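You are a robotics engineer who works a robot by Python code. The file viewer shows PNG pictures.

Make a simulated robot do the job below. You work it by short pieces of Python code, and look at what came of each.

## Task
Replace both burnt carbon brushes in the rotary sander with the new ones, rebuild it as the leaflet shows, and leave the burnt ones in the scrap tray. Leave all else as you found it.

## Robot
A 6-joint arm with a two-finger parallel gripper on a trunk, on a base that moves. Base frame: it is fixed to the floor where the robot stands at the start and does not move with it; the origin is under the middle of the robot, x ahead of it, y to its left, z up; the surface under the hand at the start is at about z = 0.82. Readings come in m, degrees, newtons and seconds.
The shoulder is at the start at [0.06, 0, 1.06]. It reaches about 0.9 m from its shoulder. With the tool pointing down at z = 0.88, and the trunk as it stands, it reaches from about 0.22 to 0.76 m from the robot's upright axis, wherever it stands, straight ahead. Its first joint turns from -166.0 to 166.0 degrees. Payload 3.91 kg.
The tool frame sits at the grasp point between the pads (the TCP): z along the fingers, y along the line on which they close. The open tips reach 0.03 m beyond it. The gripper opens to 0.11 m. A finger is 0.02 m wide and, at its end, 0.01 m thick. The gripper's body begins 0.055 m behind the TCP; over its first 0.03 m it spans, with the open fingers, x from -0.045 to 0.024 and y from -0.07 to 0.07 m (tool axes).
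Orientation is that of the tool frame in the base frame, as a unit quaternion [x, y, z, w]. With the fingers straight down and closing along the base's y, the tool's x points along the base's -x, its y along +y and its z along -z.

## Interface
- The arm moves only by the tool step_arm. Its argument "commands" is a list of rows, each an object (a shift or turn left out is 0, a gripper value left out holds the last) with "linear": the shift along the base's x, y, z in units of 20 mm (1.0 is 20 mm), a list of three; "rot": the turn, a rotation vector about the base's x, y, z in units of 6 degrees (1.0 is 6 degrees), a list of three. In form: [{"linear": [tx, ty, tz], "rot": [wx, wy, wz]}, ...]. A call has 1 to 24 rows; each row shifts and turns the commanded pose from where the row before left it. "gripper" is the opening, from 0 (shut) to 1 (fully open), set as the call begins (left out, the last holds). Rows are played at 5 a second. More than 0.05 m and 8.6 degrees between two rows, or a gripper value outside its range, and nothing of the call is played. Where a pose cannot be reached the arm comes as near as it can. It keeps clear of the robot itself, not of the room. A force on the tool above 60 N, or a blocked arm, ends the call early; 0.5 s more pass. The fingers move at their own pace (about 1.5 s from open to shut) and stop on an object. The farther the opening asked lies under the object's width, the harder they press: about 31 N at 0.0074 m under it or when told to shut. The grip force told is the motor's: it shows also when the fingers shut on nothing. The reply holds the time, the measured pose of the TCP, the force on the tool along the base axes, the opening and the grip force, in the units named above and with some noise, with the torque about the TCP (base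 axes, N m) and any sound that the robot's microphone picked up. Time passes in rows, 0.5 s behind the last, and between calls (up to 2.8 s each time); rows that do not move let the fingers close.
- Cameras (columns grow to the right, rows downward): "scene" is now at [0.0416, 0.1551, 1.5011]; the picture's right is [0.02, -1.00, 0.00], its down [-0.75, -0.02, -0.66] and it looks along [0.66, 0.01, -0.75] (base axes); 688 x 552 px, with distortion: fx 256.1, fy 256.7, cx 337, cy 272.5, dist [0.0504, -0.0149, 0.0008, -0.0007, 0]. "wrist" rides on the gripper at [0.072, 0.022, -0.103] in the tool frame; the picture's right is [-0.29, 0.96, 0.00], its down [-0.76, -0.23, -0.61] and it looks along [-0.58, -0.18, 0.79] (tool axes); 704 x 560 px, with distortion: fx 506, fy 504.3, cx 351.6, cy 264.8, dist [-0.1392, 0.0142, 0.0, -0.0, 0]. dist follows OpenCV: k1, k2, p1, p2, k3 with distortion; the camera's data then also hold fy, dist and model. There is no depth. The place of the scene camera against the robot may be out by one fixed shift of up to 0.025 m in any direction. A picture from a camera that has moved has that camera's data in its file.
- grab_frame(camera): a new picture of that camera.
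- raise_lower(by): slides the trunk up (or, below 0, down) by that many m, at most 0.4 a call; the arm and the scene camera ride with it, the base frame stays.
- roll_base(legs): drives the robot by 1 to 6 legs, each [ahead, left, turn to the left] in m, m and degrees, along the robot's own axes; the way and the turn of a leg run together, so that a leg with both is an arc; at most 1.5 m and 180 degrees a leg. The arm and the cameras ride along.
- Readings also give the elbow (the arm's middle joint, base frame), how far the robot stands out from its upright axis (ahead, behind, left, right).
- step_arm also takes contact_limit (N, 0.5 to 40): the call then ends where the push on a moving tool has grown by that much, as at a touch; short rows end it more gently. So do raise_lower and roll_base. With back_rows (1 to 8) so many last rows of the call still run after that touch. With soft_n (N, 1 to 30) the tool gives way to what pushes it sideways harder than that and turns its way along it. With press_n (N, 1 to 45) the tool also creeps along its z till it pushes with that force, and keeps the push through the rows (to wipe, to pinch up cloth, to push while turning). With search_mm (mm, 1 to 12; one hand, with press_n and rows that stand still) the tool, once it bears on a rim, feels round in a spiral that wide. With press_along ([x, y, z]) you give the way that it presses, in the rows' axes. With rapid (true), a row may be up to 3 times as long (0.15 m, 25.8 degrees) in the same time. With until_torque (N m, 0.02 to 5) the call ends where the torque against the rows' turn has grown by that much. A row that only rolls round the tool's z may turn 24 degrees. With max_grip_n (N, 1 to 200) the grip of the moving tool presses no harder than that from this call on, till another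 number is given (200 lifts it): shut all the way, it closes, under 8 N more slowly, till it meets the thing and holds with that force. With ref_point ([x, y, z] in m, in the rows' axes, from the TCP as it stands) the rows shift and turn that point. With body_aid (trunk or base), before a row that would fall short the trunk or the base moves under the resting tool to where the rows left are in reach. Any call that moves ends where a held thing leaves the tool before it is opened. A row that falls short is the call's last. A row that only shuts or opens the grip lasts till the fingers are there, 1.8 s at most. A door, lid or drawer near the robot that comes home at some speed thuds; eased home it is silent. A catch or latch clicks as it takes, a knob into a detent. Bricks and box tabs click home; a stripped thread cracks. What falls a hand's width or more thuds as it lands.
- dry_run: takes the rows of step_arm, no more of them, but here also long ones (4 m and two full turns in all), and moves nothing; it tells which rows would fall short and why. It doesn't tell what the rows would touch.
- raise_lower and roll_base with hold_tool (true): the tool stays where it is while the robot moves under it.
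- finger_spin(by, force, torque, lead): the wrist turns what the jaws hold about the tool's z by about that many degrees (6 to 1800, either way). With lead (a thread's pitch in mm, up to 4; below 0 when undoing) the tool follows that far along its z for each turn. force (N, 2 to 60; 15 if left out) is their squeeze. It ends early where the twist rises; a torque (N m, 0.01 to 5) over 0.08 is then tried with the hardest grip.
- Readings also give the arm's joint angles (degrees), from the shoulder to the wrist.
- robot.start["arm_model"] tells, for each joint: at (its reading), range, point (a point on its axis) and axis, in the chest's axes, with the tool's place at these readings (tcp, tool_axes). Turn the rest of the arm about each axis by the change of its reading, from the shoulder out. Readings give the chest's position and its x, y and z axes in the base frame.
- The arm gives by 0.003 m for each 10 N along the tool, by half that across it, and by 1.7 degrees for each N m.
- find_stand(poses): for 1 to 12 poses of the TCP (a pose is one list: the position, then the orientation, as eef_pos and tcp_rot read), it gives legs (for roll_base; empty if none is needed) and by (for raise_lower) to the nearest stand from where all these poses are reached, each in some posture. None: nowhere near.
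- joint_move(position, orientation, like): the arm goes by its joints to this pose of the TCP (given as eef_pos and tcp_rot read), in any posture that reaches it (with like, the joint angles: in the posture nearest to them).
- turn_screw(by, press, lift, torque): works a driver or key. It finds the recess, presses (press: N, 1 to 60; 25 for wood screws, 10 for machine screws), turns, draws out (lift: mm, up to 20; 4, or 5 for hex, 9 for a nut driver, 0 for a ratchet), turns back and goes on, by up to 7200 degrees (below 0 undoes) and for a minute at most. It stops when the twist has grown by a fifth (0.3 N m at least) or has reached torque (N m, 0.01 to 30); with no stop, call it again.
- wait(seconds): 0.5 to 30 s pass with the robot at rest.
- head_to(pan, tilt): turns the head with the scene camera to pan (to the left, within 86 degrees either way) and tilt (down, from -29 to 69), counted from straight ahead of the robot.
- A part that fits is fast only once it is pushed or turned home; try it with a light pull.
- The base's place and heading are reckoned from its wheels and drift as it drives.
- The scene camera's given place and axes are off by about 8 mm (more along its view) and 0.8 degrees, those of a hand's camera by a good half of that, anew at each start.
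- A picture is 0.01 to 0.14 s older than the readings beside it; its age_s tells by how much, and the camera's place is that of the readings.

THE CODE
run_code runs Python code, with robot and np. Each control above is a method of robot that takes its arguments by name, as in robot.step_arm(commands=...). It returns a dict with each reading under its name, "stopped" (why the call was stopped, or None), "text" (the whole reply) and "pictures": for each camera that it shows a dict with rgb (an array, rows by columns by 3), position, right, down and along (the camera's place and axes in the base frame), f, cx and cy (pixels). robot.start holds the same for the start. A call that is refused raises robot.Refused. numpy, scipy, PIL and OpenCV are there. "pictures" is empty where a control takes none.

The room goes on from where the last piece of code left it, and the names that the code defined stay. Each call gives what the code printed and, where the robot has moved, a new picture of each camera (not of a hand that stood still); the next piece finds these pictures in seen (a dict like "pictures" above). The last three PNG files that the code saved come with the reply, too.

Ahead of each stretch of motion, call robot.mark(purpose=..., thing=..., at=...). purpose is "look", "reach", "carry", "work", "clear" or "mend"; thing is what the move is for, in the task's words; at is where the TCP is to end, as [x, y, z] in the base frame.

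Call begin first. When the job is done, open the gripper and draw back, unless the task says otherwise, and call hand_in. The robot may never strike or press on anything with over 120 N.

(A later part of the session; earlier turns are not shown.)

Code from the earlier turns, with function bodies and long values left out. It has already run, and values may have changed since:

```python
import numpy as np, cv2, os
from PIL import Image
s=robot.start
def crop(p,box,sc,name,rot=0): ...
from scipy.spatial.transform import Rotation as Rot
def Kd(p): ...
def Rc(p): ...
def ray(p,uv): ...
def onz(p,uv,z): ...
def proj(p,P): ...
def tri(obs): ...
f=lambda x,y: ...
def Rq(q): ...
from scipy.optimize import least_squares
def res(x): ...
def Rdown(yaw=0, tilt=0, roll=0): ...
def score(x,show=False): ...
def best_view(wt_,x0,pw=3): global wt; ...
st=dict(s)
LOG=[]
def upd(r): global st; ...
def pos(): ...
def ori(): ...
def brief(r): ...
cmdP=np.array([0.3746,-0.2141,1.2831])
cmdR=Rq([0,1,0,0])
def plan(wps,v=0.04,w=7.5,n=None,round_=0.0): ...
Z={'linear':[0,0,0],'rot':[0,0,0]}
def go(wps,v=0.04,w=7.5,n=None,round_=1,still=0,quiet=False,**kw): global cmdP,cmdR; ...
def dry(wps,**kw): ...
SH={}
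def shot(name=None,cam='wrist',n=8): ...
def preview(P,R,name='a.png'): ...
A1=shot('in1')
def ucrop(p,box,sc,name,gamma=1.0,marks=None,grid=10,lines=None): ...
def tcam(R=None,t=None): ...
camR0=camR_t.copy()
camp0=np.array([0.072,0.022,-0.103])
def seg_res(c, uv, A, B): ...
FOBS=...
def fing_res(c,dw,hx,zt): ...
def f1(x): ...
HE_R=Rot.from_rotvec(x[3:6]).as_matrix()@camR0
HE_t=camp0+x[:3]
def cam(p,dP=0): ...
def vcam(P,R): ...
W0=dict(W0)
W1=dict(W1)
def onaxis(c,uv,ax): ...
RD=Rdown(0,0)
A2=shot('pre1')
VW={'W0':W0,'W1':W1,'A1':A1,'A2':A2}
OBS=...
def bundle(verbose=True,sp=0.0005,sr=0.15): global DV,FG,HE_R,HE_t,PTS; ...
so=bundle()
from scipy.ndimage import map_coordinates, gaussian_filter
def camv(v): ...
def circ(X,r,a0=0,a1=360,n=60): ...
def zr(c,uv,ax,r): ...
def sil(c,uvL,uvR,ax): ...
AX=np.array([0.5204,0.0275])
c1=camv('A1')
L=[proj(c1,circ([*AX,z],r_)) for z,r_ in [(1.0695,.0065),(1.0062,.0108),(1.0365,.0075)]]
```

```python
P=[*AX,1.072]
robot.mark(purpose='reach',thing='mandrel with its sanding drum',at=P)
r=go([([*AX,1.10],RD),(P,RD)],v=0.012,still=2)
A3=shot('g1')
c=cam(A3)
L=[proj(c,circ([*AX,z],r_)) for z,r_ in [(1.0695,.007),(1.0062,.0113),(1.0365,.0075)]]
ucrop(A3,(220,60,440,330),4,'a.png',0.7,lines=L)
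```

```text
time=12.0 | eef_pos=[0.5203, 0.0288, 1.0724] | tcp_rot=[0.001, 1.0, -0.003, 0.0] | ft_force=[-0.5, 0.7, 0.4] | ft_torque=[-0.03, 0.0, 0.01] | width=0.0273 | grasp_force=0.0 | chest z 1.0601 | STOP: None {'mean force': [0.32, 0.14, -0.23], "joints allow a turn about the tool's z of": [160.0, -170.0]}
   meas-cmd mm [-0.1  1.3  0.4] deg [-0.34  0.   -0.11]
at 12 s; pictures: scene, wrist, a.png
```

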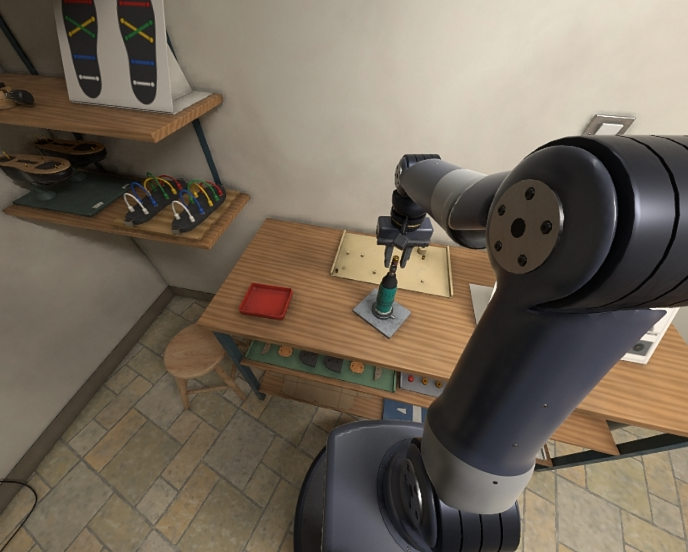

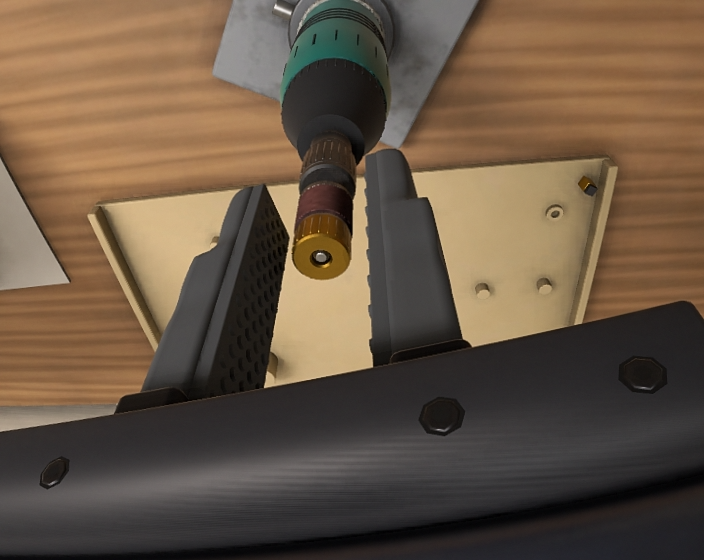

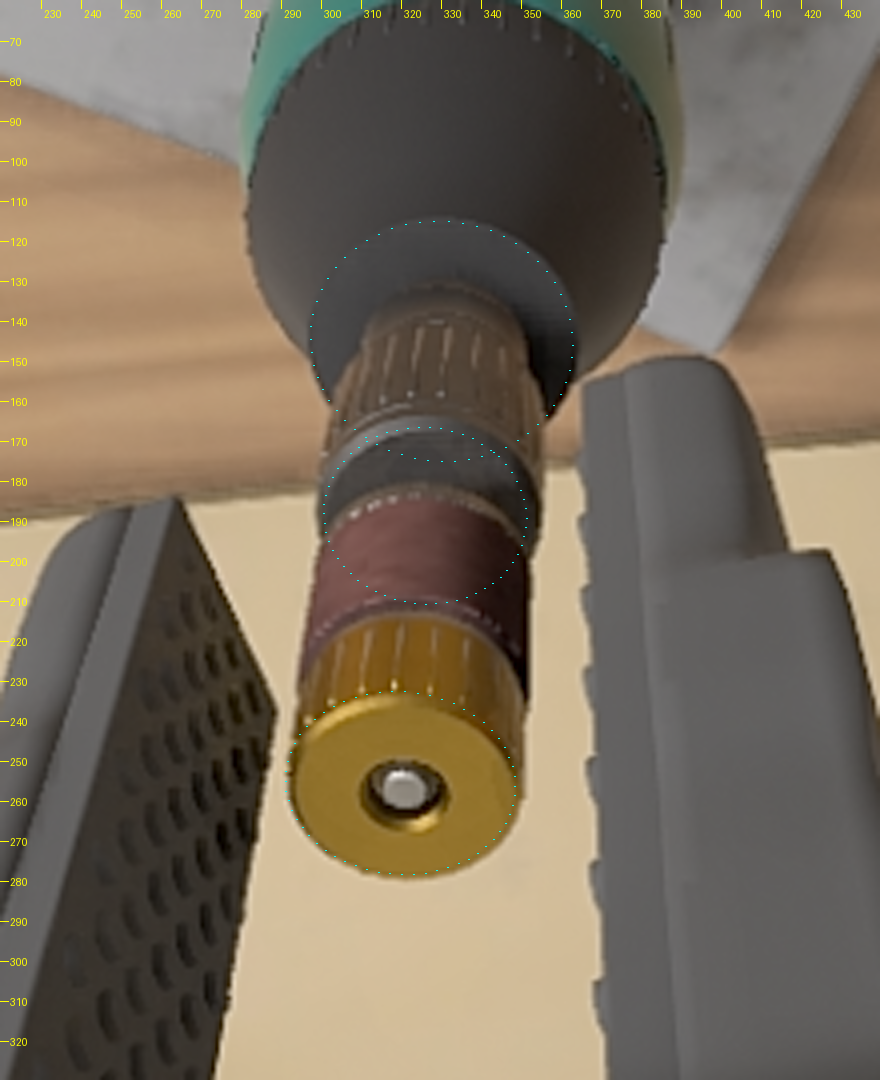

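```python
def grip(g,n=1,**kw):
    r=upd(robot.step_arm(commands=[Z]*n,gripper=g,**kw)); brief(r); return r
robot.mark(purpose='work',thing='mandrel with its sanding drum: pull out of the collet',at=[*AX,1.078])
r=grip(0,4)
G0=shot('g1c')
r=go([([*AX,1.077],RD)],n=6,contact_limit=10,still=2)
A4=shot('g1p')
a=ucrop(G0,(250,60,410,310),4,None,0.7);b=ucrop(A4,(250,60,410,310),4,None,0.7)
def side(ims,name):
    W=sum(i.width for i in ims);H=max(i.height for i in ims);o=Image.new('RGB',(W,H));x=0
    for i in ims:o.paste(i,(x,0));x+=i.width
    o.save(name)
side([a,b],'a.png')
```

```text
time=13.4 | eef_pos=[0.52, 0.0283, 1.072] | tcp_rot=[0.001, 1.0, -0.003, 0.0] | ft_force=[0.3, -0.1, 0.5] | ft_torque=[-0.04, 0.01, 0.04] | width=0.0144 | grasp_force=31.1 | chest z 1.0601 | STOP: None {'mean force': [0.05, 0.19, -0.16], "joints allow a turn about the tool's z of": [160.0, -170.0]}
time=16.0 | eef_pos=[0.5187, 0.0277, 1.0759] | tcp_rot=[0.001, 1.0, -0.003, 0.0] | ft_force=[0.6, 0.5, 0.7] | ft_torque=[0.0, 0.01, -0.02] | width=0.0144 | grasp_force=31.3 | chest z 1.0601 | STOP: None {'mean force': [-0.24, -0.01, -0.14], "joints allow a turn about the tool's z of": [160.0, -170.0]}
   meas-cmd mm [-1.7  0.2 -1.1] deg [-0.34  0.   -0.11]
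at 16 s; pictures: scene, wrist, a.png
```

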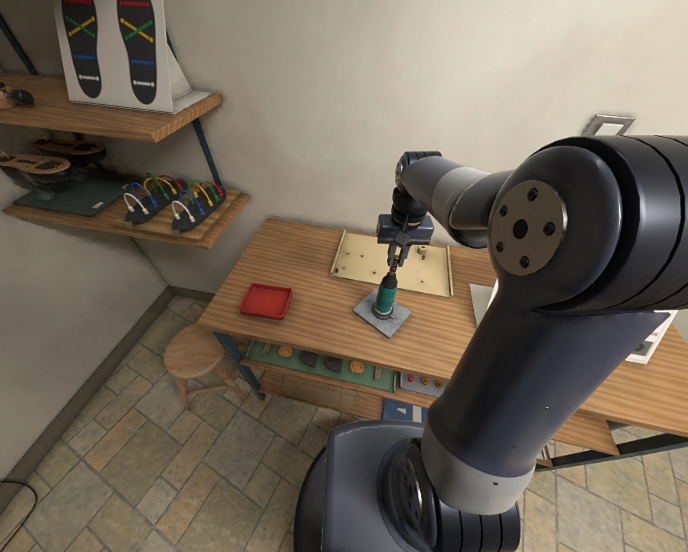

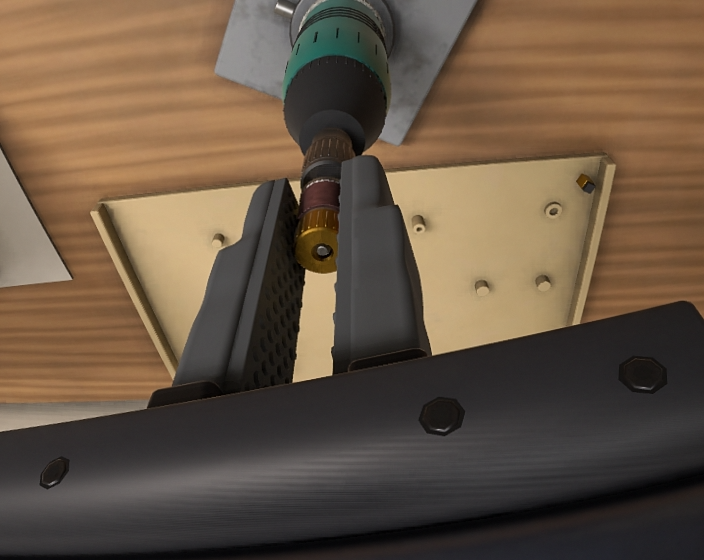

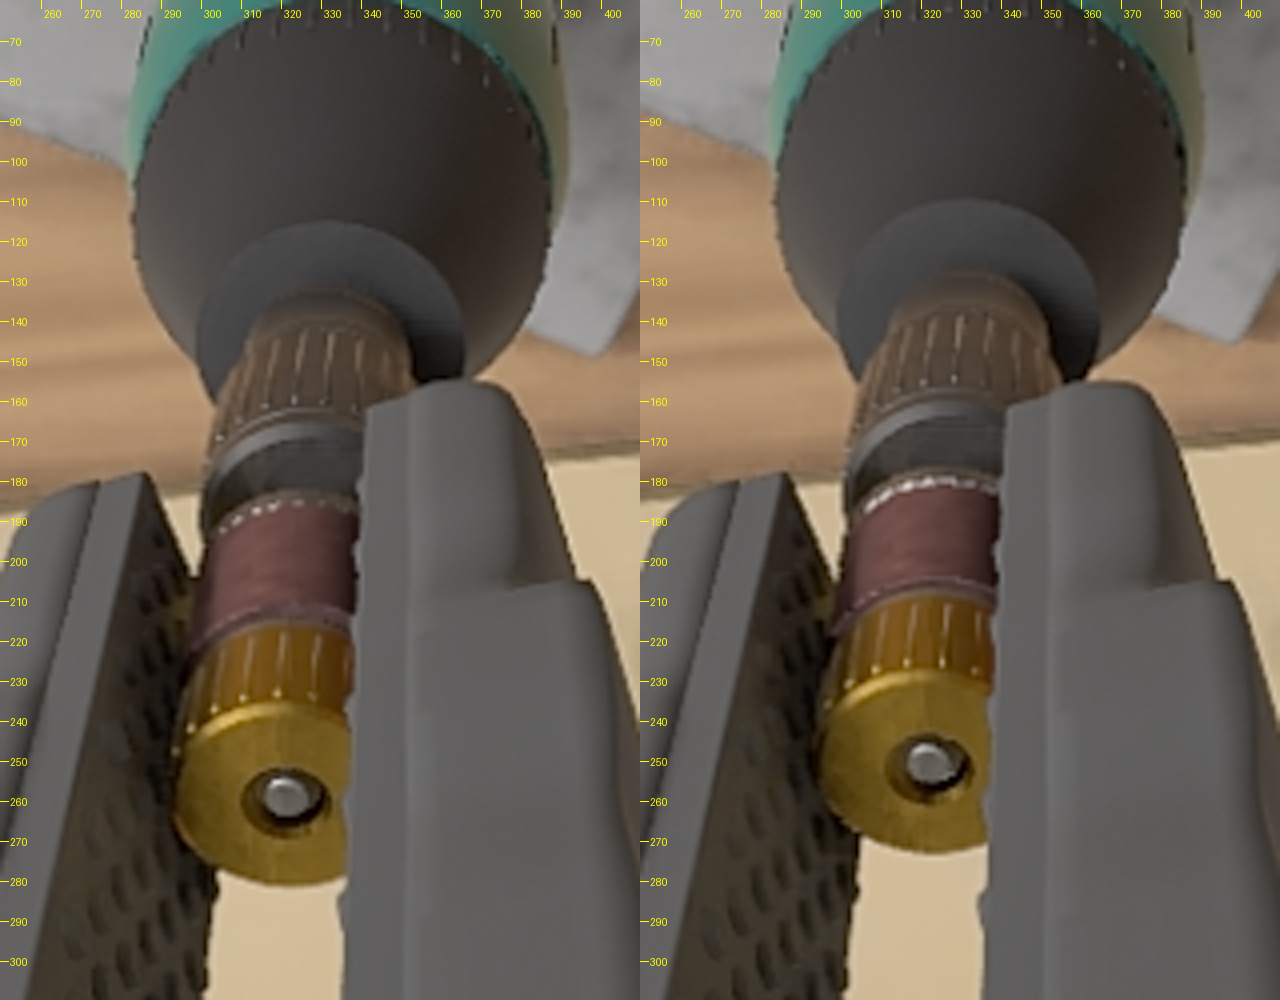

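```python
def camm(p):
    """camera from commanded position and measured orientation"""
    Rm=Rot.from_matrix([p['measR'],Rc(p)@camR0.T]).mean().as_matrix()
    C=Rm@HE_R; d=dict(p); d.update(position=p['cmdP']+Rm@HE_t,right=C[:,0],down=C[:,1],along=C[:,2]); return d
def fitcirc(p,c,X,r,arcs=((0,360),),free='xyz',rng_=3,sign=0,show=None,it=4,chan=None):
    """fit a horizontal circle to image edges. sign>0: brighter outside"""
    img=p['f32']; img=gaussian_filter(img,(0.6,0.6,0)); X=np.array(X,float); par=np.r_[X,r]
    idx=['xyzr'.index(k) for k in free]
    ang=np.radians(np.concatenate([np.arange(a,b,4.) for a,b in arcs]))
    E=np.c_[np.cos(ang),np.sin(ang),0*ang]
    for k in range(it):
        uv=proj(c,par[:3]+par[3]*E); T=proj(c,par[:3]+par[3]*np.c_[np.cos(ang+.01),np.sin(ang+.01),0*ang])-uv
        N=np.c_[T[:,1],-T[:,0]]; N/=np.linalg.norm(N,axis=1,keepdims=True); N*=np.sign(((uv-proj(c,par[:3]))*N).sum(1))[:,None]
        rr=rng_ if k<2 else min(rng_,1.5); s_=np.arange(-rr,rr+.01,0.1); Pq=uv[:,None]+s_[None,:,None]*N[:,None]
        def samp(Pq): return np.stack([map_coordinates(img[...,ch],[Pq[...,1],Pq[...,0]],order=3,mode='nearest') for ch in range(3)],-1)
        g=samp(Pq+0.5*N[:,None])-samp(Pq-0.5*N[:,None])
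        if chan is not None: g=np.maximum(g@np.array(chan,float),0)
        else: g=np.linalg.norm(g,axis=-1) if sign==0 else np.maximum(sign*g.sum(-1),0)
        j=g.argmax(1); w=g.max(1); ok=(j>0)&(j<len(s_)-1)&(w>0.15*np.median(w)); e=Pq[np.arange(len(j)),j]
        def f(x):
            q=par.copy(); q[idx]=x; return (((proj(c,q[:3]+q[3]*E)-e)*N).sum(1))[ok]
        so=least_squares(f,par[idx],x_scale=0.001,loss='cauchy',f_scale=0.4); par[idx]=so.x
    return par,float(np.median(np.abs(so.fun))),int(ok.sum())
for p in (A3,G0,A4):
    c=camm(p); print('---',p['cmdP'],np.degrees(Rot.from_matrix(Rc(p)@camR0.T@p['cmdR'].T).as_rotvec()).round(2))
    print('cone',fitcirc(p,c,[*AX,1.0062],0.0113,[(110,280)],'xy'))
    z=1.0695 if p is not A4 else 1.071
    print('nut',fitcirc(p,c,[*AX,z],0.007,[(-90,30)] ,'yz',rng_=4))
ims=[ucrop(p,(290,105,370,200),7,None,0.55) for p in (G0,A4)]; side(ims,'a.png')
```

```text
--- [0.5204 0.0275 1.072 ] [-0.04 -0.04 -0.22]
cone (array([0.52  , 0.0273, 1.0062, 0.0113]), 0.392240328027484, 41)
nut (array([0.5204, 0.0277, 1.0701, 0.007 ]), 0.10044570130100172, 30)
--- [0.5204 0.0275 1.072 ] [-0.06 -0.01 -0.22]
cone (array([0.5205, 0.0278, 1.0062, 0.0113]), 0.359102628379284, 40)
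nut (array([0.5204, 0.0278, 1.0708, 0.007 ]), 0.09733406467204729, 27)
--- [0.5204 0.0275 1.077 ] [-0.1  -0.1  -0.21]
cone (array([0.5204, 0.0275, 1.0062, 0.0113]), 0.21325017167992888, 42)
nut (array([0.5204, 0.0278, 1.0725, 0.007 ]), 0.1806106446188959, 25)
at 16 s; pictures: a.png
```

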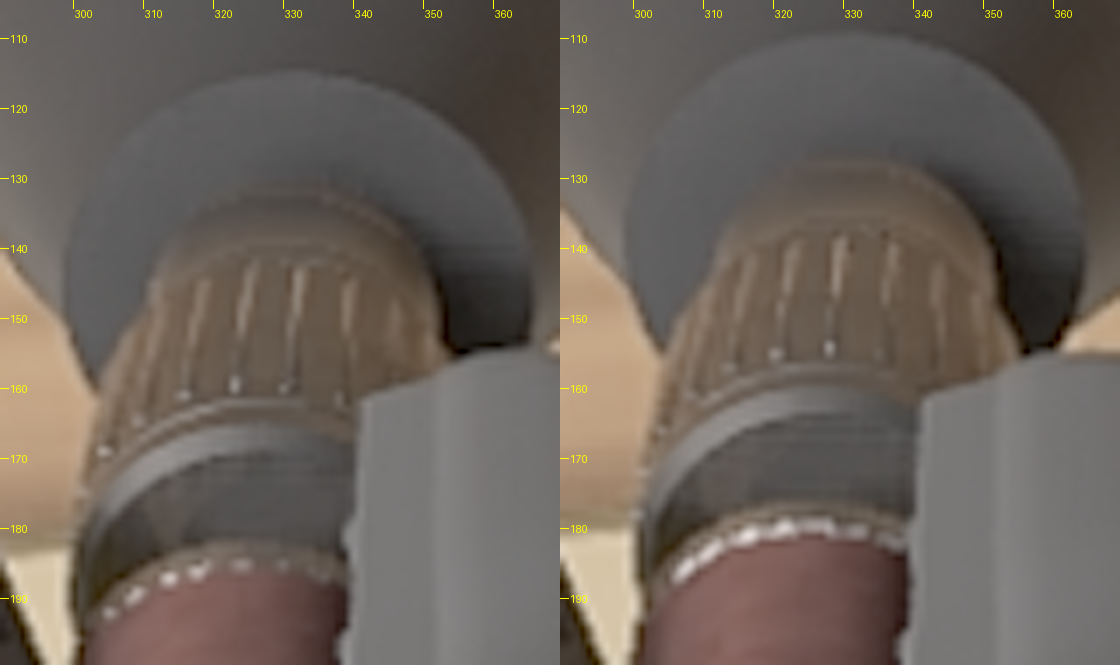

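```python
r=go([([*AX,1.082],RD)],n=3,contact_limit=3,still=0)
print(r['text'])
A5=shot('g1p2')
p=A5;c=camm(p)
print('cone',fitcirc(p,c,[*AX,1.0062],0.0113,[(110,280)],'z'))
ims=[ucrop(p,(260,80,400,300),4,None,0.6) for p in (A4,A5)]; side(ims,'a.png')
```

```text
time=17.3 | eef_pos=[0.52, 0.0276, 1.0803] | tcp_rot=[0.001, 1.0, -0.003, 0.0] | ft_force=[-0.3, 0.2, -0.5] | ft_torque=[0.03, 0.01, 0.0] | width=0.0144 | grasp_force=30.7 | chest z 1.0602 | STOP: stopped in row 3: the force on the tool changed by as much as was asked; the commanded pose now lies on the row's line, as far along as the tool got {"joints allow a turn about the tool's z of": [160.0, -170.0], 'heard': 'pop', 'stopped in row 3': "the force on the tool changed by as much as was asked; the commanded pose now lies on the row's line, as far along as the tool got"}
   meas-cmd mm [0. 0. 0.] deg [-0.34  0.   -0.11]
time: 17.3
eef_pos: [0.52, 0.0276, 1.0803]
tcp_rot: [0.001, 1.0, -0.003, 0.0]
ft_force: [-0.3, 0.2, -0.5]
ft_torque: [0.03, 0.01, 0.0]
width: 0.0144
grasp_force: 30.7
joint angles: [-3.7, 21.6, 0.0, 84.8, -0.2, 73.5, 3.9]
elbow: [0.2047, 0.0046, 1.4073]
joints allow a turn about the tool's z of: [160.0, -170.0]
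trunk travel left (down, up): [-0.5, 0.09]
robot x, y, heading: [0.0385, -0.0006, -0.1]
stands out: [0.525, 0.296, 0.296, 0.296]
chest position: [0.0404, -0.0004, 1.0602]
chest axes: [[1.0, 0.0005, -0.0006], [-0.0005, 1.0, -0.0005], [0.0006, 0.0005, 1.0]]
head pan, tilt: [1.2, 48.9]
heard: pop
stopped in row 3: the force on the tool changed by as much as was asked; the commanded pose now lies on the row's line, as far along as the tool got
cone (array([0.5204, 0.0275, 1.0046, 0.0113]), 0.8181855432566557, 35)
at 17 s; pictures: scene, wrist, a.png
```

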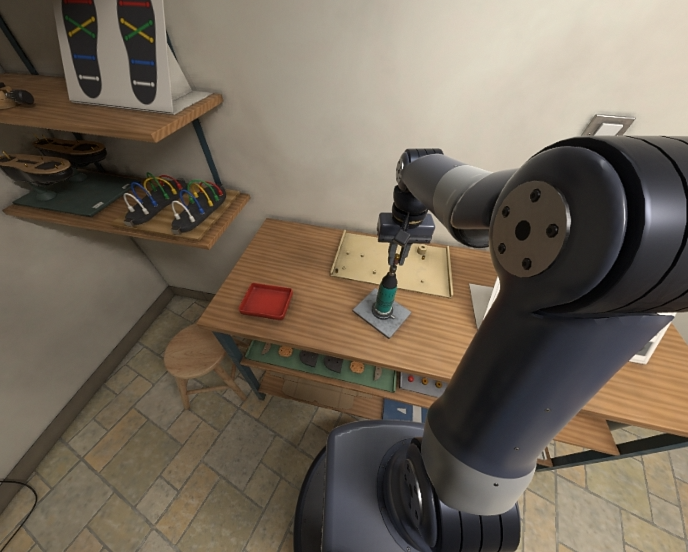

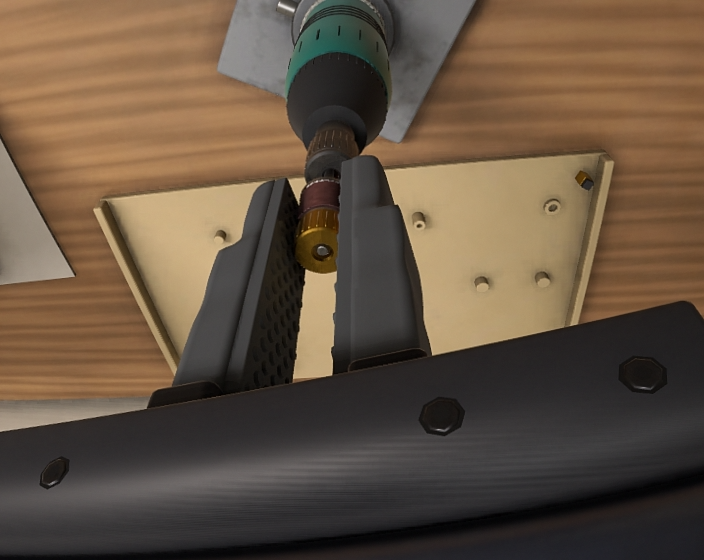

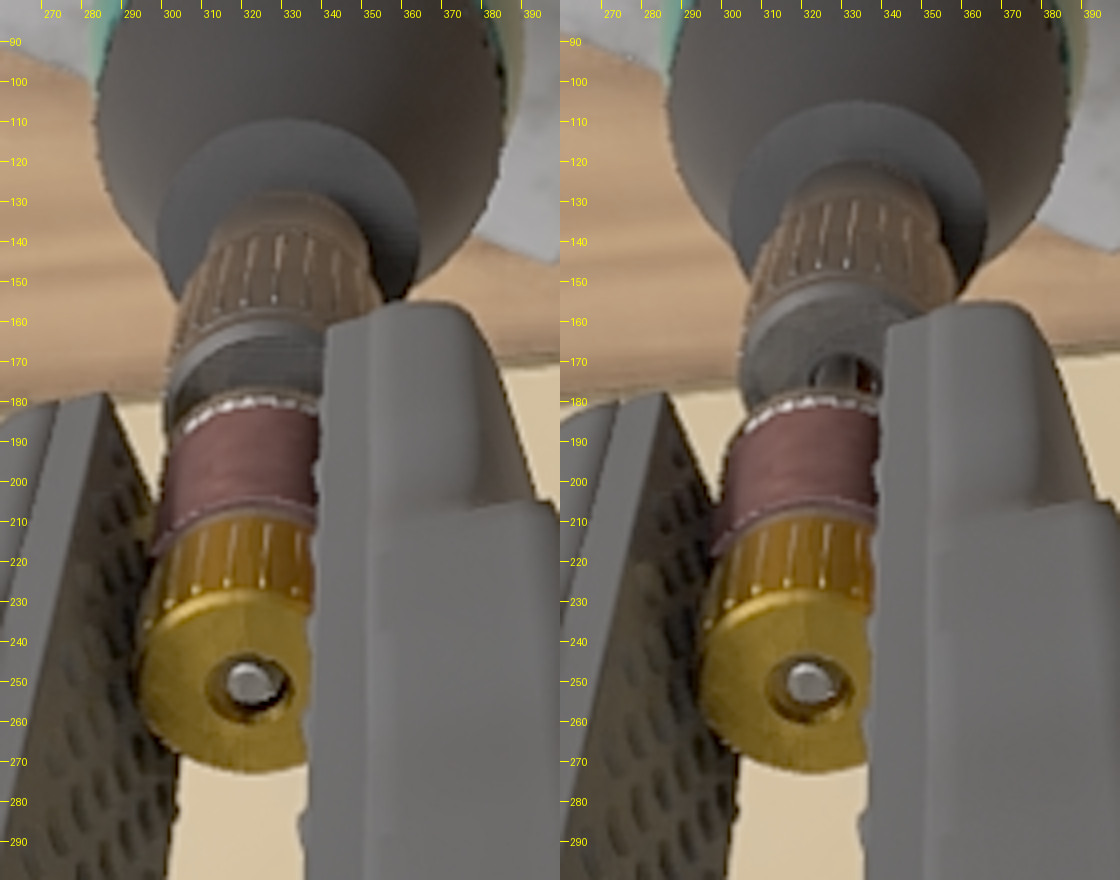

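```python
AM=s['arm_model']
def fk(r):
    q=np.array(r['joint angles'])-np.array(AM['at']); R=np.eye(3); t=np.zeros(3)
    for i in range(7):
        a=np.array(AM['axis'][i],float)
        if not a.any(): continue
        a/=np.linalg.norm(a); Ri=Rot.from_rotvec(a*np.radians(q[i])).as_matrix(); p=np.array(AM['point'][i])
        t=t+R@(p-Ri@p); R=R@Ri
    C=np.array(r['chest axes']).T; return np.array(r['chest position'])+C@(R@np.array(AM['tcp'])+t), C@R@np.array(AM['tool_axes']).T
for r_ in LOG:
    P_,R_=fk(r_); print(r_['time'],P_,np.array(r_['eef_pos']),np.array(r_['chest position']),np.degrees(Rot.from_matrix(R_@Rq(r_['tcp_rot']).T).as_rotvec()).round(2),r_['joint angles'])
```

```text
1.2 [ 0.3749 -0.2127  1.2825] [ 0.3748 -0.2142  1.2823] [0.0399 0.0014 1.06  ] [0.   0.01 0.02] [37.9, 7.4, 0.0, 66.8, 0.0, 105.8, -37.9]
4.5 [ 0.381  -0.5291  1.0968] [ 0.3803 -0.5294  1.0959] [ 0.0394 -0.0003  1.0602] [ 0.01 -0.13 -0.07] [67.0, 45.6, 0.0, 46.5, 15.0, 81.5, -62.4]
8.4 [ 0.4543 -0.0209  1.1056] [ 0.4554 -0.0194  1.1065] [ 0.04   -0.0006  1.0601] [ 0.06 -0.09  0.04] [7.6, 3.2, 0.0, 103.0, 8.6, 60.0, -31.0]
10.5 [0.5169 0.0261 1.1146] [0.5174 0.0272 1.1138] [ 0.0403 -0.0004  1.0601] [ 0.13 -0.09 -0.12] [-3.7, 19.5, 0.0, 81.5, -0.2, 78.9, 4.0]
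12.0 [0.5204 0.0274 1.0713] [0.5203 0.0288 1.0724] [ 0.0404 -0.0004  1.0601] [ 0.23 -0.08 -0.03] [-3.8, 22.3, 0.0, 85.6, -0.1, 72.0, 4.0]
13.4 [0.5199 0.0262 1.0715] [0.52   0.0283 1.072 ] [ 0.0404 -0.0004  1.0601] [ 0.13 -0.08 -0.1 ] [-3.7, 22.2, 0.0, 85.7, -0.2, 72.0, 4.0]
16.0 [0.5206 0.0263 1.0769] [0.5187 0.0277 1.0759] [ 0.0405 -0.0004  1.0601] [ 0.14 -0.18 -0.1 ] [-3.7, 21.9, 0.0, 85.1, -0.2, 72.8, 4.0]
17.3 [0.5196 0.0262 1.0809] [0.52   0.0276 1.0803] [ 0.0404 -0.0004  1.0602] [ 0.13 -0.08 -0.  ] [-3.7, 21.6, 0.0, 84.8, -0.2, 73.5, 3.9]
at 17 s; pictures: none, as the robot has not moved
```

```python
def est(r=None):
    r=r or st; return 0.65*fk(r)[0]+0.35*np.array(r['eef_pos'])
def go(wps,v=0.04,w=7.5,n=None,round_=1,still=0,quiet=False,**kw):
    global cmdP,cmdR
    P0,R0_=cmdP.copy(),cmdR.copy()
    rows,P,R=plan(wps,v,w,n,round_); rows=rows+[Z]*still
    k=int(np.ceil(len(rows)/24)); m=int(np.ceil(len(rows)/k))
    for i in range(k):
        r=upd(robot.step_arm(commands=rows[i*m:(i+1)*m],**kw))
        if r['stopped']: break
    if r['stopped'] or 'press_n' in kw or 'soft_n' in kw:
        pts=P0+np.cumsum([[0,0,0]]+[np.array(x['linear'])*0.02 for x in rows],0)
        e=est(r)
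        if r['stopped'] and 'on the row' in r['stopped']:
            dense=np.concatenate([np.linspace(pts[i],pts[i+1],200) for i in range(len(rows))]); cmdP=dense[np.argmin(np.linalg.norm(dense-e,axis=1))]
        else: cmdP=e
        cmdR=R if np.allclose(R,R0_) else ori()
    else: cmdP,cmdR=P,R
    if not quiet:
        brief(r); print('   cmd',cmdP,'est-cmd mm',((est()-cmdP)*1e3).round(1),'deg',np.degrees(Rot.from_matrix(ori()@cmdR.T).as_rotvec()).round(2))
    return r
def brief(r):
    known={'time','eef_pos','tcp_rot','ft_force','ft_torque','width','grasp_force','stopped','text','pictures','joint angles','elbow','trunk travel left (down, up)','robot x, y, heading','stands out','chest position','chest axes','head pan, tilt',"joints allow a turn about the tool's z of"}
    ex={k:v for k,v in r.items() if k not in known and not k.startswith('stopped in')}
    print(f"t={r['time']} F={r['ft_force']} T={r['ft_torque']} w={r['width']} g={r['grasp_force']} chest={r['chest position'][2]}",ex or '',('STOP: '+r['stopped'][:230]) if r['stopped'] else '')
cmdP=np.array([*AX,1.081])
robot.mark(purpose='work',thing='mandrel with its sanding drum: draw out',at=[*AX,1.108])
r=go([([*AX,1.108],RD)],n=6,contact_limit=5)
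A6=shot('m_up')
ucrop(A6,(260,60,400,300),5,'a.png',0.6)
```

```text
t=19.5 F=[-0.6, -1.3, -0.2] T=[-0.03, 0.01, 0.02] w=0.0144 g=31.3 chest=1.0601  
   cmd [0.5204 0.0275 1.108 ] est-cmd mm [-0.2 -0.7 -1.1] deg [-0.34  0.   -0.11]
at 20 s; pictures: scene, wrist, a.png
```

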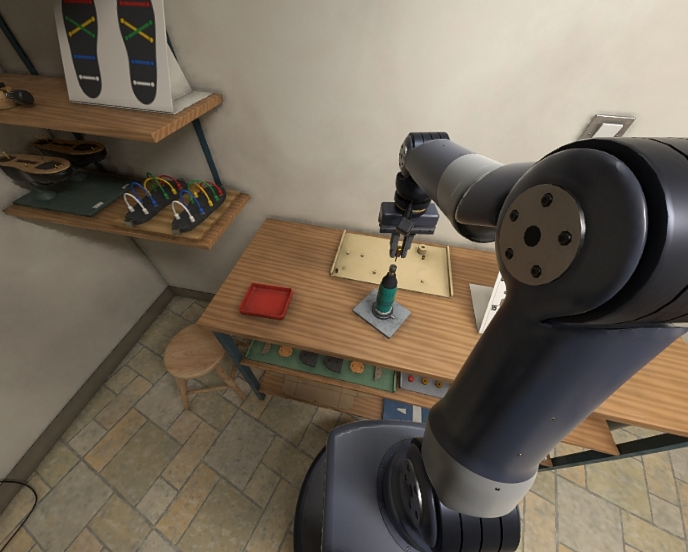

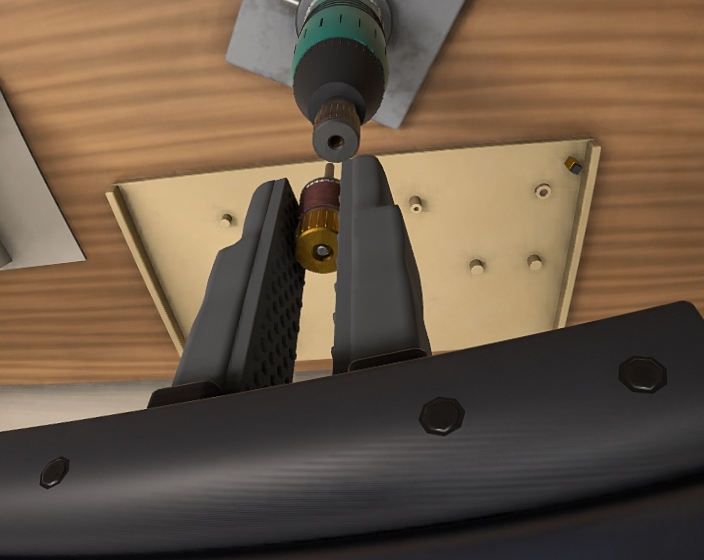

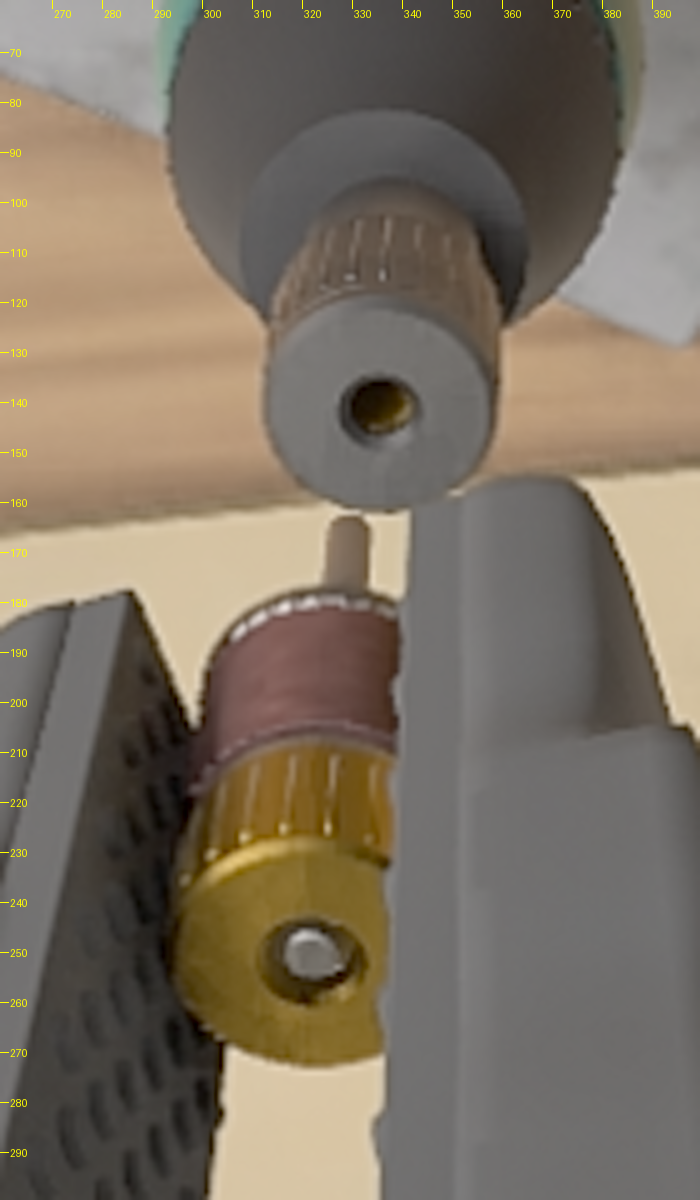

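```python
def TC(): return tcam(HE_R,HE_t)
def ony(uv,y=0.0):
    o,v=ray(TC(),uv); return o+v*(y-o[1])/v[1]
def onx(uv,x=0.0):
    o,v=ray(TC(),uv); return o+v*(x-o[0])/v[0]
for n,uv in [('pin top',(321.8,250.3)),('tip',(329.3,166.3)),('pin top A3',(320.7,256.8))]: print(n,ony(uv),onx(uv))
ucrop(A6,(385,180,445,240),10,'a.png',0.9)
ucrop(A4,(385,195,445,255),10,'b.png',0.9)
side([Image.open('a.png'),Image.open('b.png')],'a.png'); os.remove('b.png')
c=camm(A6); print(fitcirc(A6,c,[*AX,1.0365],0.0085,[(-80,80)],'xy'))
print(onaxis(c,(335.7,141.3),AX))
```

```text
pin top [-0.001   0.      0.0063] [0.     0.0004 0.0047]
tip [-0.0011  0.      0.0524] [0.     0.0005 0.0501]
pin top A3 [-0.0007  0.      0.0031] [0.     0.0003 0.0021]
(array([0.5216, 0.0286, 1.0365, 0.0085]), 0.10904902311382382, 40)
[0.521  0.029  1.0384]
at 20 s; pictures: a.png
```

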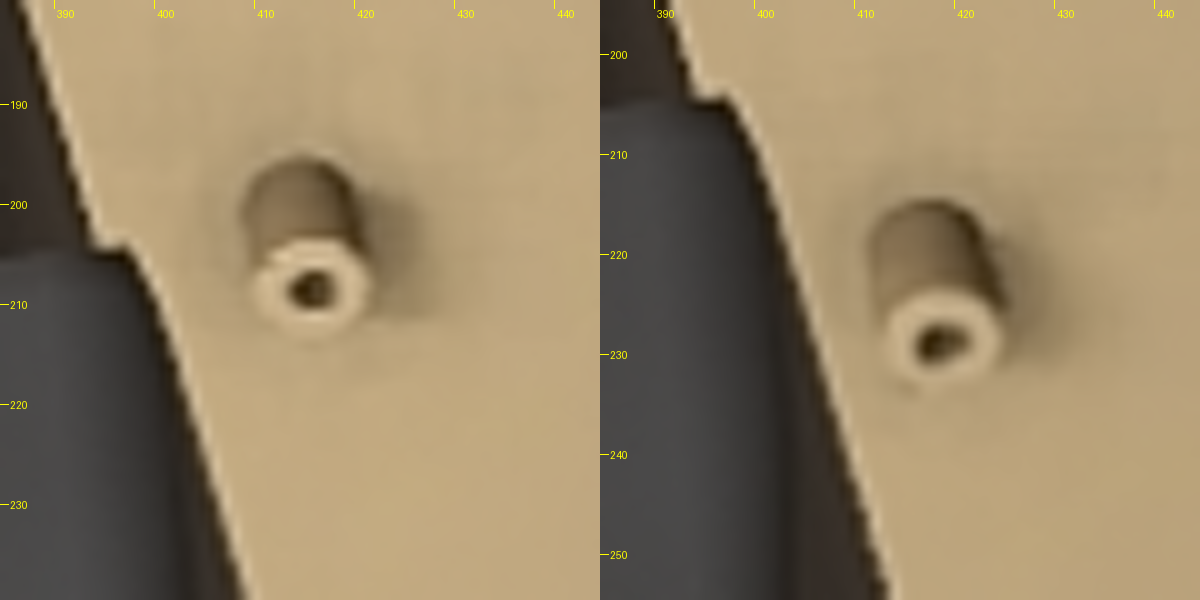

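```python
VW['A4']=A4; VW['A6']=A6
OBS['p4']={'A1':(370.3,182),'A6':(415.7,208.4),'A4':(418.5,228.7)}
X,e=tri([(camv('A1'),(370.3,182)),(camm(A6),(415.7,208.4)),(camm(A4),(418.5,228.7))]); print(X,e)
P4=X.copy()
P=[P4[0],P4[1],P4[2]+0.05+0.018]
wp=[([0.58,0.032,1.095],RD),([0.66,0.039,1.01],RD),(P,RD)]
print(dry(wp,round_=1))
robot.mark(purpose='carry',thing='mandrel with its sanding drum, to its socket on the mat',at=[P4[0],P4[1],0.885])
r=go(wp,v=0.03,still=1)
B1=shot('m_hov')
ucrop(B1,(270,90,400,290),6,'a.png',0.7)
```

```text
[0.6794 0.0399 0.843 ] [7.688352996429316e-05, 0.0003356677780071272, 0.00039582059838913367]
every row is in reach
t=22.3 F=[-0.7, -0.4, -0.4] T=[0.01, 0.02, 0.0] w=0.0144 g=30.9 chest=1.0604  
   cmd [0.6794 0.0399 0.911 ] est-cmd mm [-0.4  0.8 -2. ] deg [-0.34  0.   -0.11]
at 22 s; pictures: scene, wrist, a.png
```

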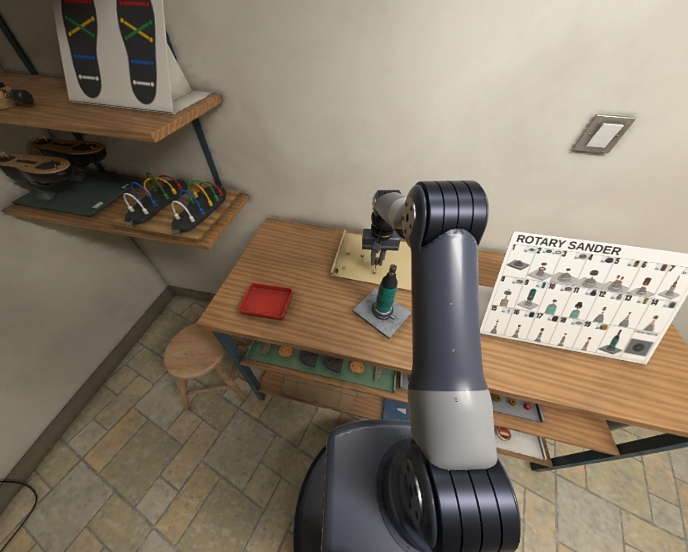

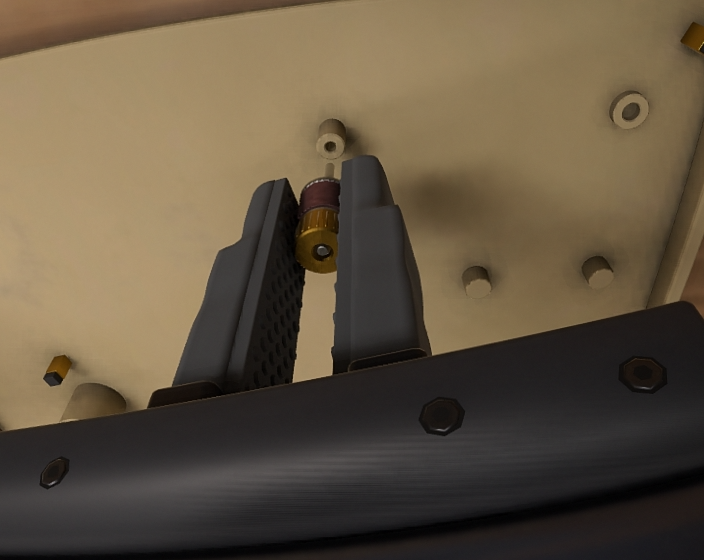

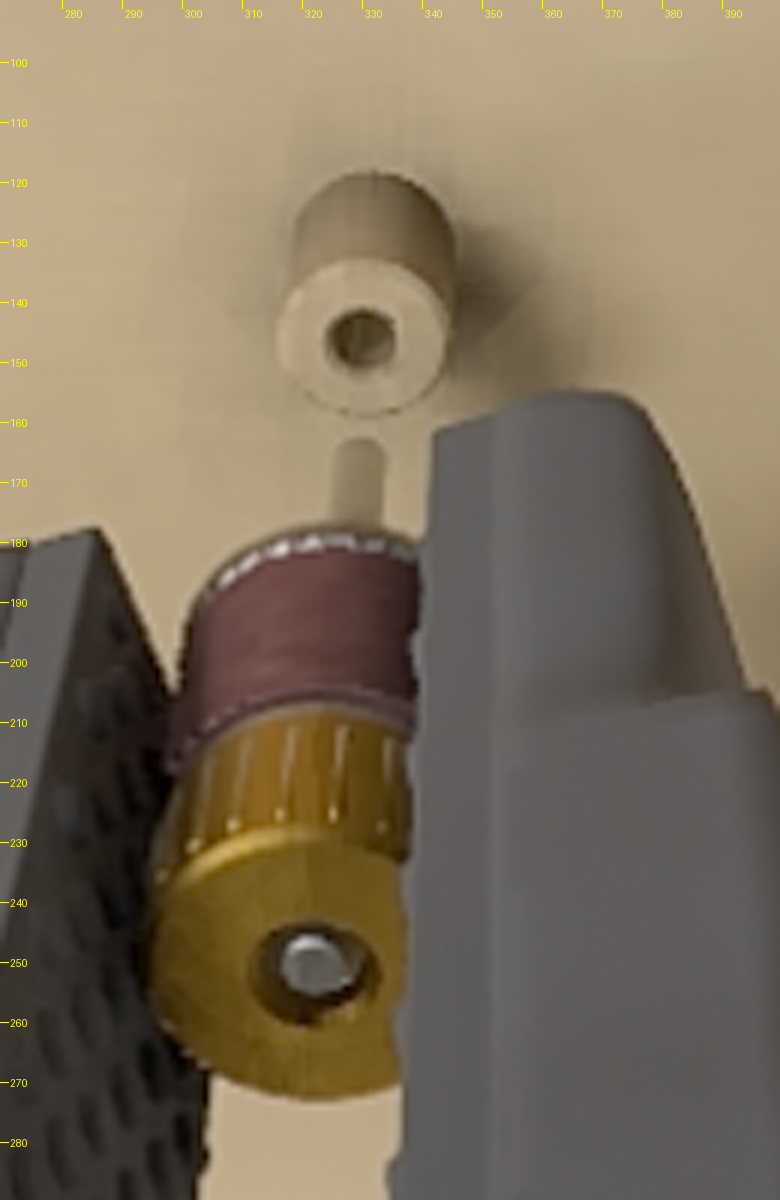

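```python
def attach(p,r):
    P_,R_=fk(r); Rm=Rot.from_matrix([Rq(r['tcp_rot']),Rc(p)@camR0.T,R_]).mean(weights=[1,1,0.5]).as_matrix()
    pc=p['position']-Rm@np.array([0.0724,0.0222,-0.1026])
    p['estR']=Rm; p['estP']=0.5*P_+0.25*np.array(r['eef_pos'])+0.25*pc; p['rd']={k:v for k,v in r.items() if k!='pictures'}
def bytime(t): return [r_ for r_ in LOG if abs(r_['time']-t)<0.01][-1]
attach(W0,s); 
for p,t in [(W1,1.2),(A1,8.4),(A2,10.5),(A3,12.0),(G0,13.4),(A4,16.0),(A5,17.3),(A6,19.5),(B1,22.3)]:
    attach(p,bytime(t)); print(t,((p['estP']-p['cmdP'])*1e3).round(1),np.degrees(Rot.from_matrix(p['estR']@p['cmdR'].T).as_rotvec()).round(2),np.degrees(Rot.from_matrix(Rc(p)@camR0.T@p['cmdR'].T).as_rotvec()).round(2))
def shot(name=None,cam='wrist',n=8):
    fr=[robot.grab_frame(camera=cam)['pictures'][cam] for i in range(n)]
    p=dict(fr[-1]); p['f32']=np.mean([q['rgb'].astype(np.float32) for q in fr],0); p['rgb']=p['f32'].round().astype(np.uint8)
    p['cmdP']=cmdP.copy();p['cmdR']=cmdR.copy();p['measP']=pos();p['measR']=ori();p['width']=st['width']
    if cam=='wrist': attach(p,st)
    if name: SH[name]=p; np.save(f'shots/{name}.npy',p['rgb'])
    return p
side([ucrop(B1,(455,245,625,310),6,None,0.8)],'a.png')
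side([ucrop(B1,(600,10,704,140),6,None,0.8),ucrop(B1,(30,345,130,425),6,None,0.8)],'b.png')
```

```text
1.2 [ 0.3  0.6 -0.9] [0.03 0.02 0.  ] [ 0.07  0.04 -0.01]
8.4 [-0.6 -0.4  0.8] [ 0.09  0.26 -0.02] [ 0.13  0.31 -0.09]
10.5 [ 0.2  0.3 -0.7] [-0.24 -0.08 -0.19] [-0.16 -0.16 -0.24]
12.0 [ 0.1  0.2 -0.3] [-0.18 -0.03 -0.16] [-0.04 -0.04 -0.22]
13.4 [-0.3 -0.6 -0.3] [-0.2  -0.02 -0.18] [-0.06 -0.01 -0.22]
16.0 [-0.3 -0.5 -0.4] [-0.22 -0.08 -0.17] [-0.1  -0.1  -0.21]
17.3 [-0.4 -0.6  0.4] [-0.26 -0.07 -0.14] [-0.19 -0.13 -0.17]
19.5 [-0.1 -0.5 -1.5] [-0.27 -0.1  -0.16] [-0.22 -0.15 -0.16]
22.3 [-0.3  1.  -2.3] [-0.27 -0.08 -0.16] [-0.23 -0.12 -0.19]
at 22 s; pictures: a.png, b.png
```

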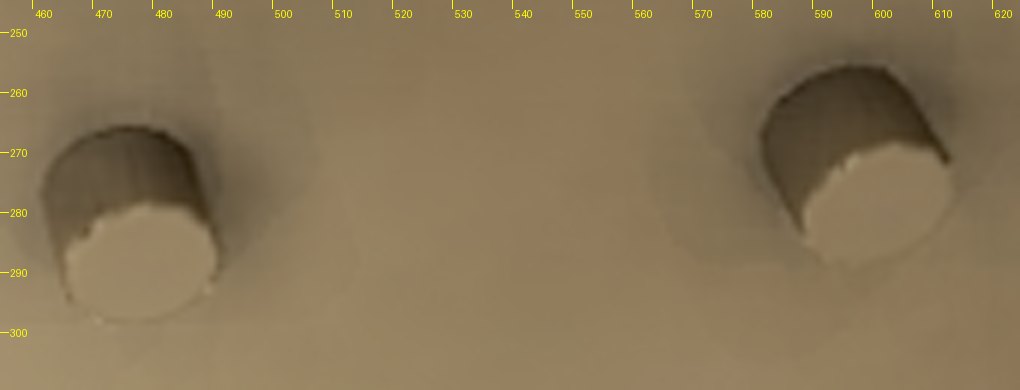

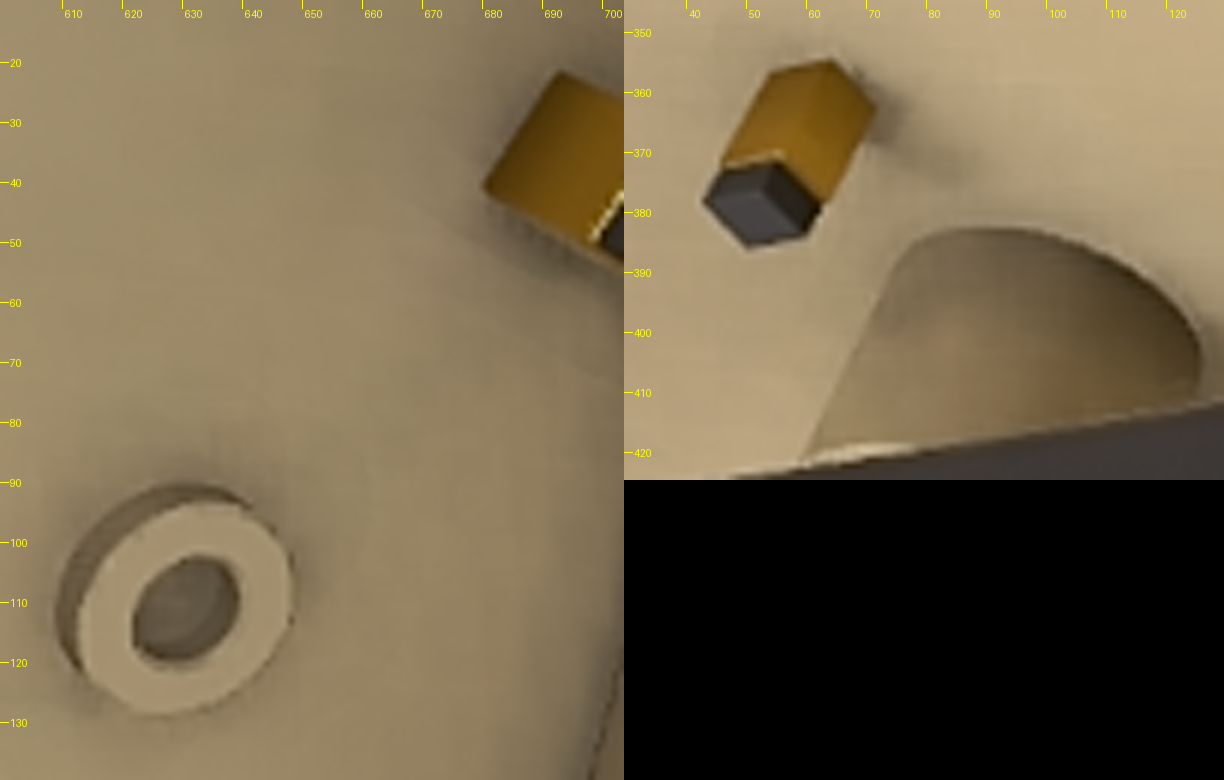

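```python
def cam(p,dP=0):
    C=p['estR']@HE_R; d=dict(p); d.update(position=p['estP']+dP+p['estR']@HE_t,right=C[:,0],down=C[:,1],along=C[:,2]); return d
camm=cam
def camv(v):
    p=VW[v]; d=DV[v]; Rt=Rot.from_rotvec(d[3:]).as_matrix()@p['estR']; C=Rt@HE_R
    q=dict(p); q.update(position=p['estP']+d[:3]+Rt@HE_t,right=C[:,0],down=C[:,1],along=C[:,2]); return q
def bundle(verbose=True,sp=0.0004,sr=0.08):
    global HE_R,HE_t,PTS,FG,DV
    names=list(OBS); vs=list(VW)
    X0=np.array([tri([(cam(VW[v]),uv) for v,uv in OBS[n].items()])[0] for n in names])
    def unpack(x):
        R=Rot.from_rotvec(x[3:6]).as_matrix()@camR0;t=camp0+x[:3]
        d=x[9:9+6*len(vs)].reshape(-1,6); X=X0+x[9+6*len(vs):].reshape(-1,3); return R,t,d,X
    per={v:[(j,OBS[n][v]) for j,n in enumerate(names) if v in OBS[n]] for v in vs}
    def f(x):
        R,t,d,X=unpack(x)
        out=[fing_res(tcam(R,t),x[6],0.01+x[7],0.03+x[8])/0.6,x[:3]/0.006,x[3:6]/np.radians(0.5),[x[6]/0.001,x[7]/0.0005,x[8]/0.0005]]
        for i,v in enumerate(vs):
            Rt=Rot.from_rotvec(d[i,3:]).as_matrix()@VW[v]['estR']; c=tcam(Rt@R,VW[v]['estP']+d[i,:3]+Rt@t)
            out+= [d[i,:3]/(0.003 if v=='W0' else sp),d[i,3:]/np.radians(sr)]
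            if per[v]: out.append((proj(c,X[[j for j,_ in per[v]]])-np.array([u for _,u in per[v]]).squeeze())/0.5)
        ix=names.index
        out.append((X[ix('nut'),:2]-X[ix('cone'),:2])/0.0006)
        out.append([(X[ix('plateR'),2]-X[ix('plateL'),2])/0.0005,(X[ix('plateR'),2]-X[ix('plateF'),2])/0.0005,(X[ix('b1'),2]-X[ix('b2'),2])/0.0005])
        return np.concatenate([np.ravel(o) for o in out])
    so=least_squares(f,np.zeros(9+6*len(vs)+3*len(names)),x_scale=0.001,loss='soft_l1',f_scale=2)
    HE_R,HE_t,d,X=unpack(so.x); PTS=dict(zip(names,X)); FG=so.x[6:9]; DV=dict(zip(vs,d))
    sd=np.sqrt(np.diag(np.linalg.inv(so.jac.T@so.jac)))
    if verbose:
        print('HE',so.x[:3]*1e3,np.degrees(so.x[3:6]),'sd',sd[:3]*1e3,np.degrees(sd[3:6]),'fing',FG*1e3,'rms',so.fun.std(),'max',np.abs(so.fun).max())
        for i,v in enumerate(vs): print(v,(d[i,:3]*1e3).round(2),np.degrees(d[i,3:]).round(2))
        for j,n in enumerate(names): print(n,X[j],(sd[9+6*len(vs)+3*j:][:3]*1e3).round(1))
    return so
FOBS.append(dict(w=0.0144,corn={(-1,1):(286.2,177.2),(1,1):(341.5,162.0)},edge={}))
VW['B1']=B1; VW['A3']=A3
OBS['p4']['B1']=(329.9,146.2);OBS['p3']['B1']=(630.6,111.0);OBS['p1']['B1']=(600.8,278.4);OBS['p2']['B1']=(478.2,288.3);OBS['b2']['B1']=(50.2,380.2)
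OBS['nut']['A3']=(320.8,257.4); OBS['cone']['A3']=(330.3,144.3)
so=bundle()
def totool(v,X):
    p=VW[v];d=DV[v];Rt=Rot.from_rotvec(d[3:]).as_matrix()@p['estR']; return Rt.T@(X-p['estP']-d[:3])
print('socket in tool',totool('B1',PTS['p4']))
for n,uv in [('pin top',(321.8,250.3)),('tip',(329.3,166.3))]: print(n,ony(uv),onx(uv))
c=camv('B1'); print(fitcirc(B1,c,PTS['p4'],0.005,free='xyr'),fitcirc(B1,c,PTS['p4'],0.002,free='xyr',sign=1))
print('mat z',zr(c,(331.5,118.3),PTS['p4'][:2],0.005))
```

```text
HE [-3.5208  7.4436  7.4443] [ 0.3916 -0.4918  0.0718] sd [0.1922 0.1533 0.5758] [0.0548 0.0793 0.0738] fing [ 1.023  -0.2062 -0.0448] rms 0.5157393082399252 max 3.0517542900406154
W0 [ 0.03 -0.41 -0.01] [-0. -0. -0.]
W1 [ 0.12 -0.16  0.01] [-0.06 -0.03 -0.02]
A1 [-0.09  0.27 -0.07] [ 0.03 -0.    0.02]
A2 [0.02 0.11 0.09] [ 0.04  0.01 -0.05]
A4 [0.07 0.2  0.04] [ 0.03 -0.02  0.02]
A6 [0.01 0.05 0.  ] [ 0.01 -0.    0.01]
B1 [-0.11 -0.26 -0.02] [-0.04  0.01  0.03]
A3 [-0.02 -0.2  -0.05] [ 0.01 -0.02 -0.  ]
holder [ 0.795  -0.1451  0.8546] [2.3 0.8 2.1]
p5 [ 0.6477 -0.1216  0.8383] [1.6 0.6 2.1]
rimNR [ 0.587  -0.2023  0.8414] [0.9 0.7 1.4]
b2 [ 0.7589 -0.1443  0.8447] [0.8 0.7 0.9]
p3 [0.6996 0.1476 0.8328] [1.  0.8 1.6]
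b1 [0.6778 0.1727 0.8447] [0.9 0.7 1. ]
p1 [0.7725 0.1333 0.8388] [2.7 1.1 2.8]
p2 [0.7643 0.08   0.8367] [2.2 0.5 2.4]
nut [0.5208 0.0276 1.0692] [0.5 0.2 0.7]
cone [0.5201 0.0277 1.0059] [0.4 0.3 0.8]
plateR [ 0.5211 -0.0632  0.8333] [0.7 0.5 1.4]
plateL [0.5205 0.1174 0.8333] [0.8 0.8 1.5]
plateF [0.6103 0.0414 0.8333] [0.9 0.5 1.4]
p4 [0.6797 0.0399 0.8415] [0.7 0.4 1.3]
socket in tool [-0.0006 -0.0003  0.0671]
pin top [-0.001   0.      0.0064] [0.     0.0004 0.0048]
tip [-0.0011  0.      0.0525] [0.     0.0005 0.0501]
(array([0.6795, 0.0401, 0.8415, 0.0048]), 0.1871392977084313, 83) (array([0.6797, 0.04  , 0.8415, 0.002 ]), 0.11121262632395776, 90)
mat z 0.8283289988225251
at 22 s; pictures: none, as the robot has not moved
```

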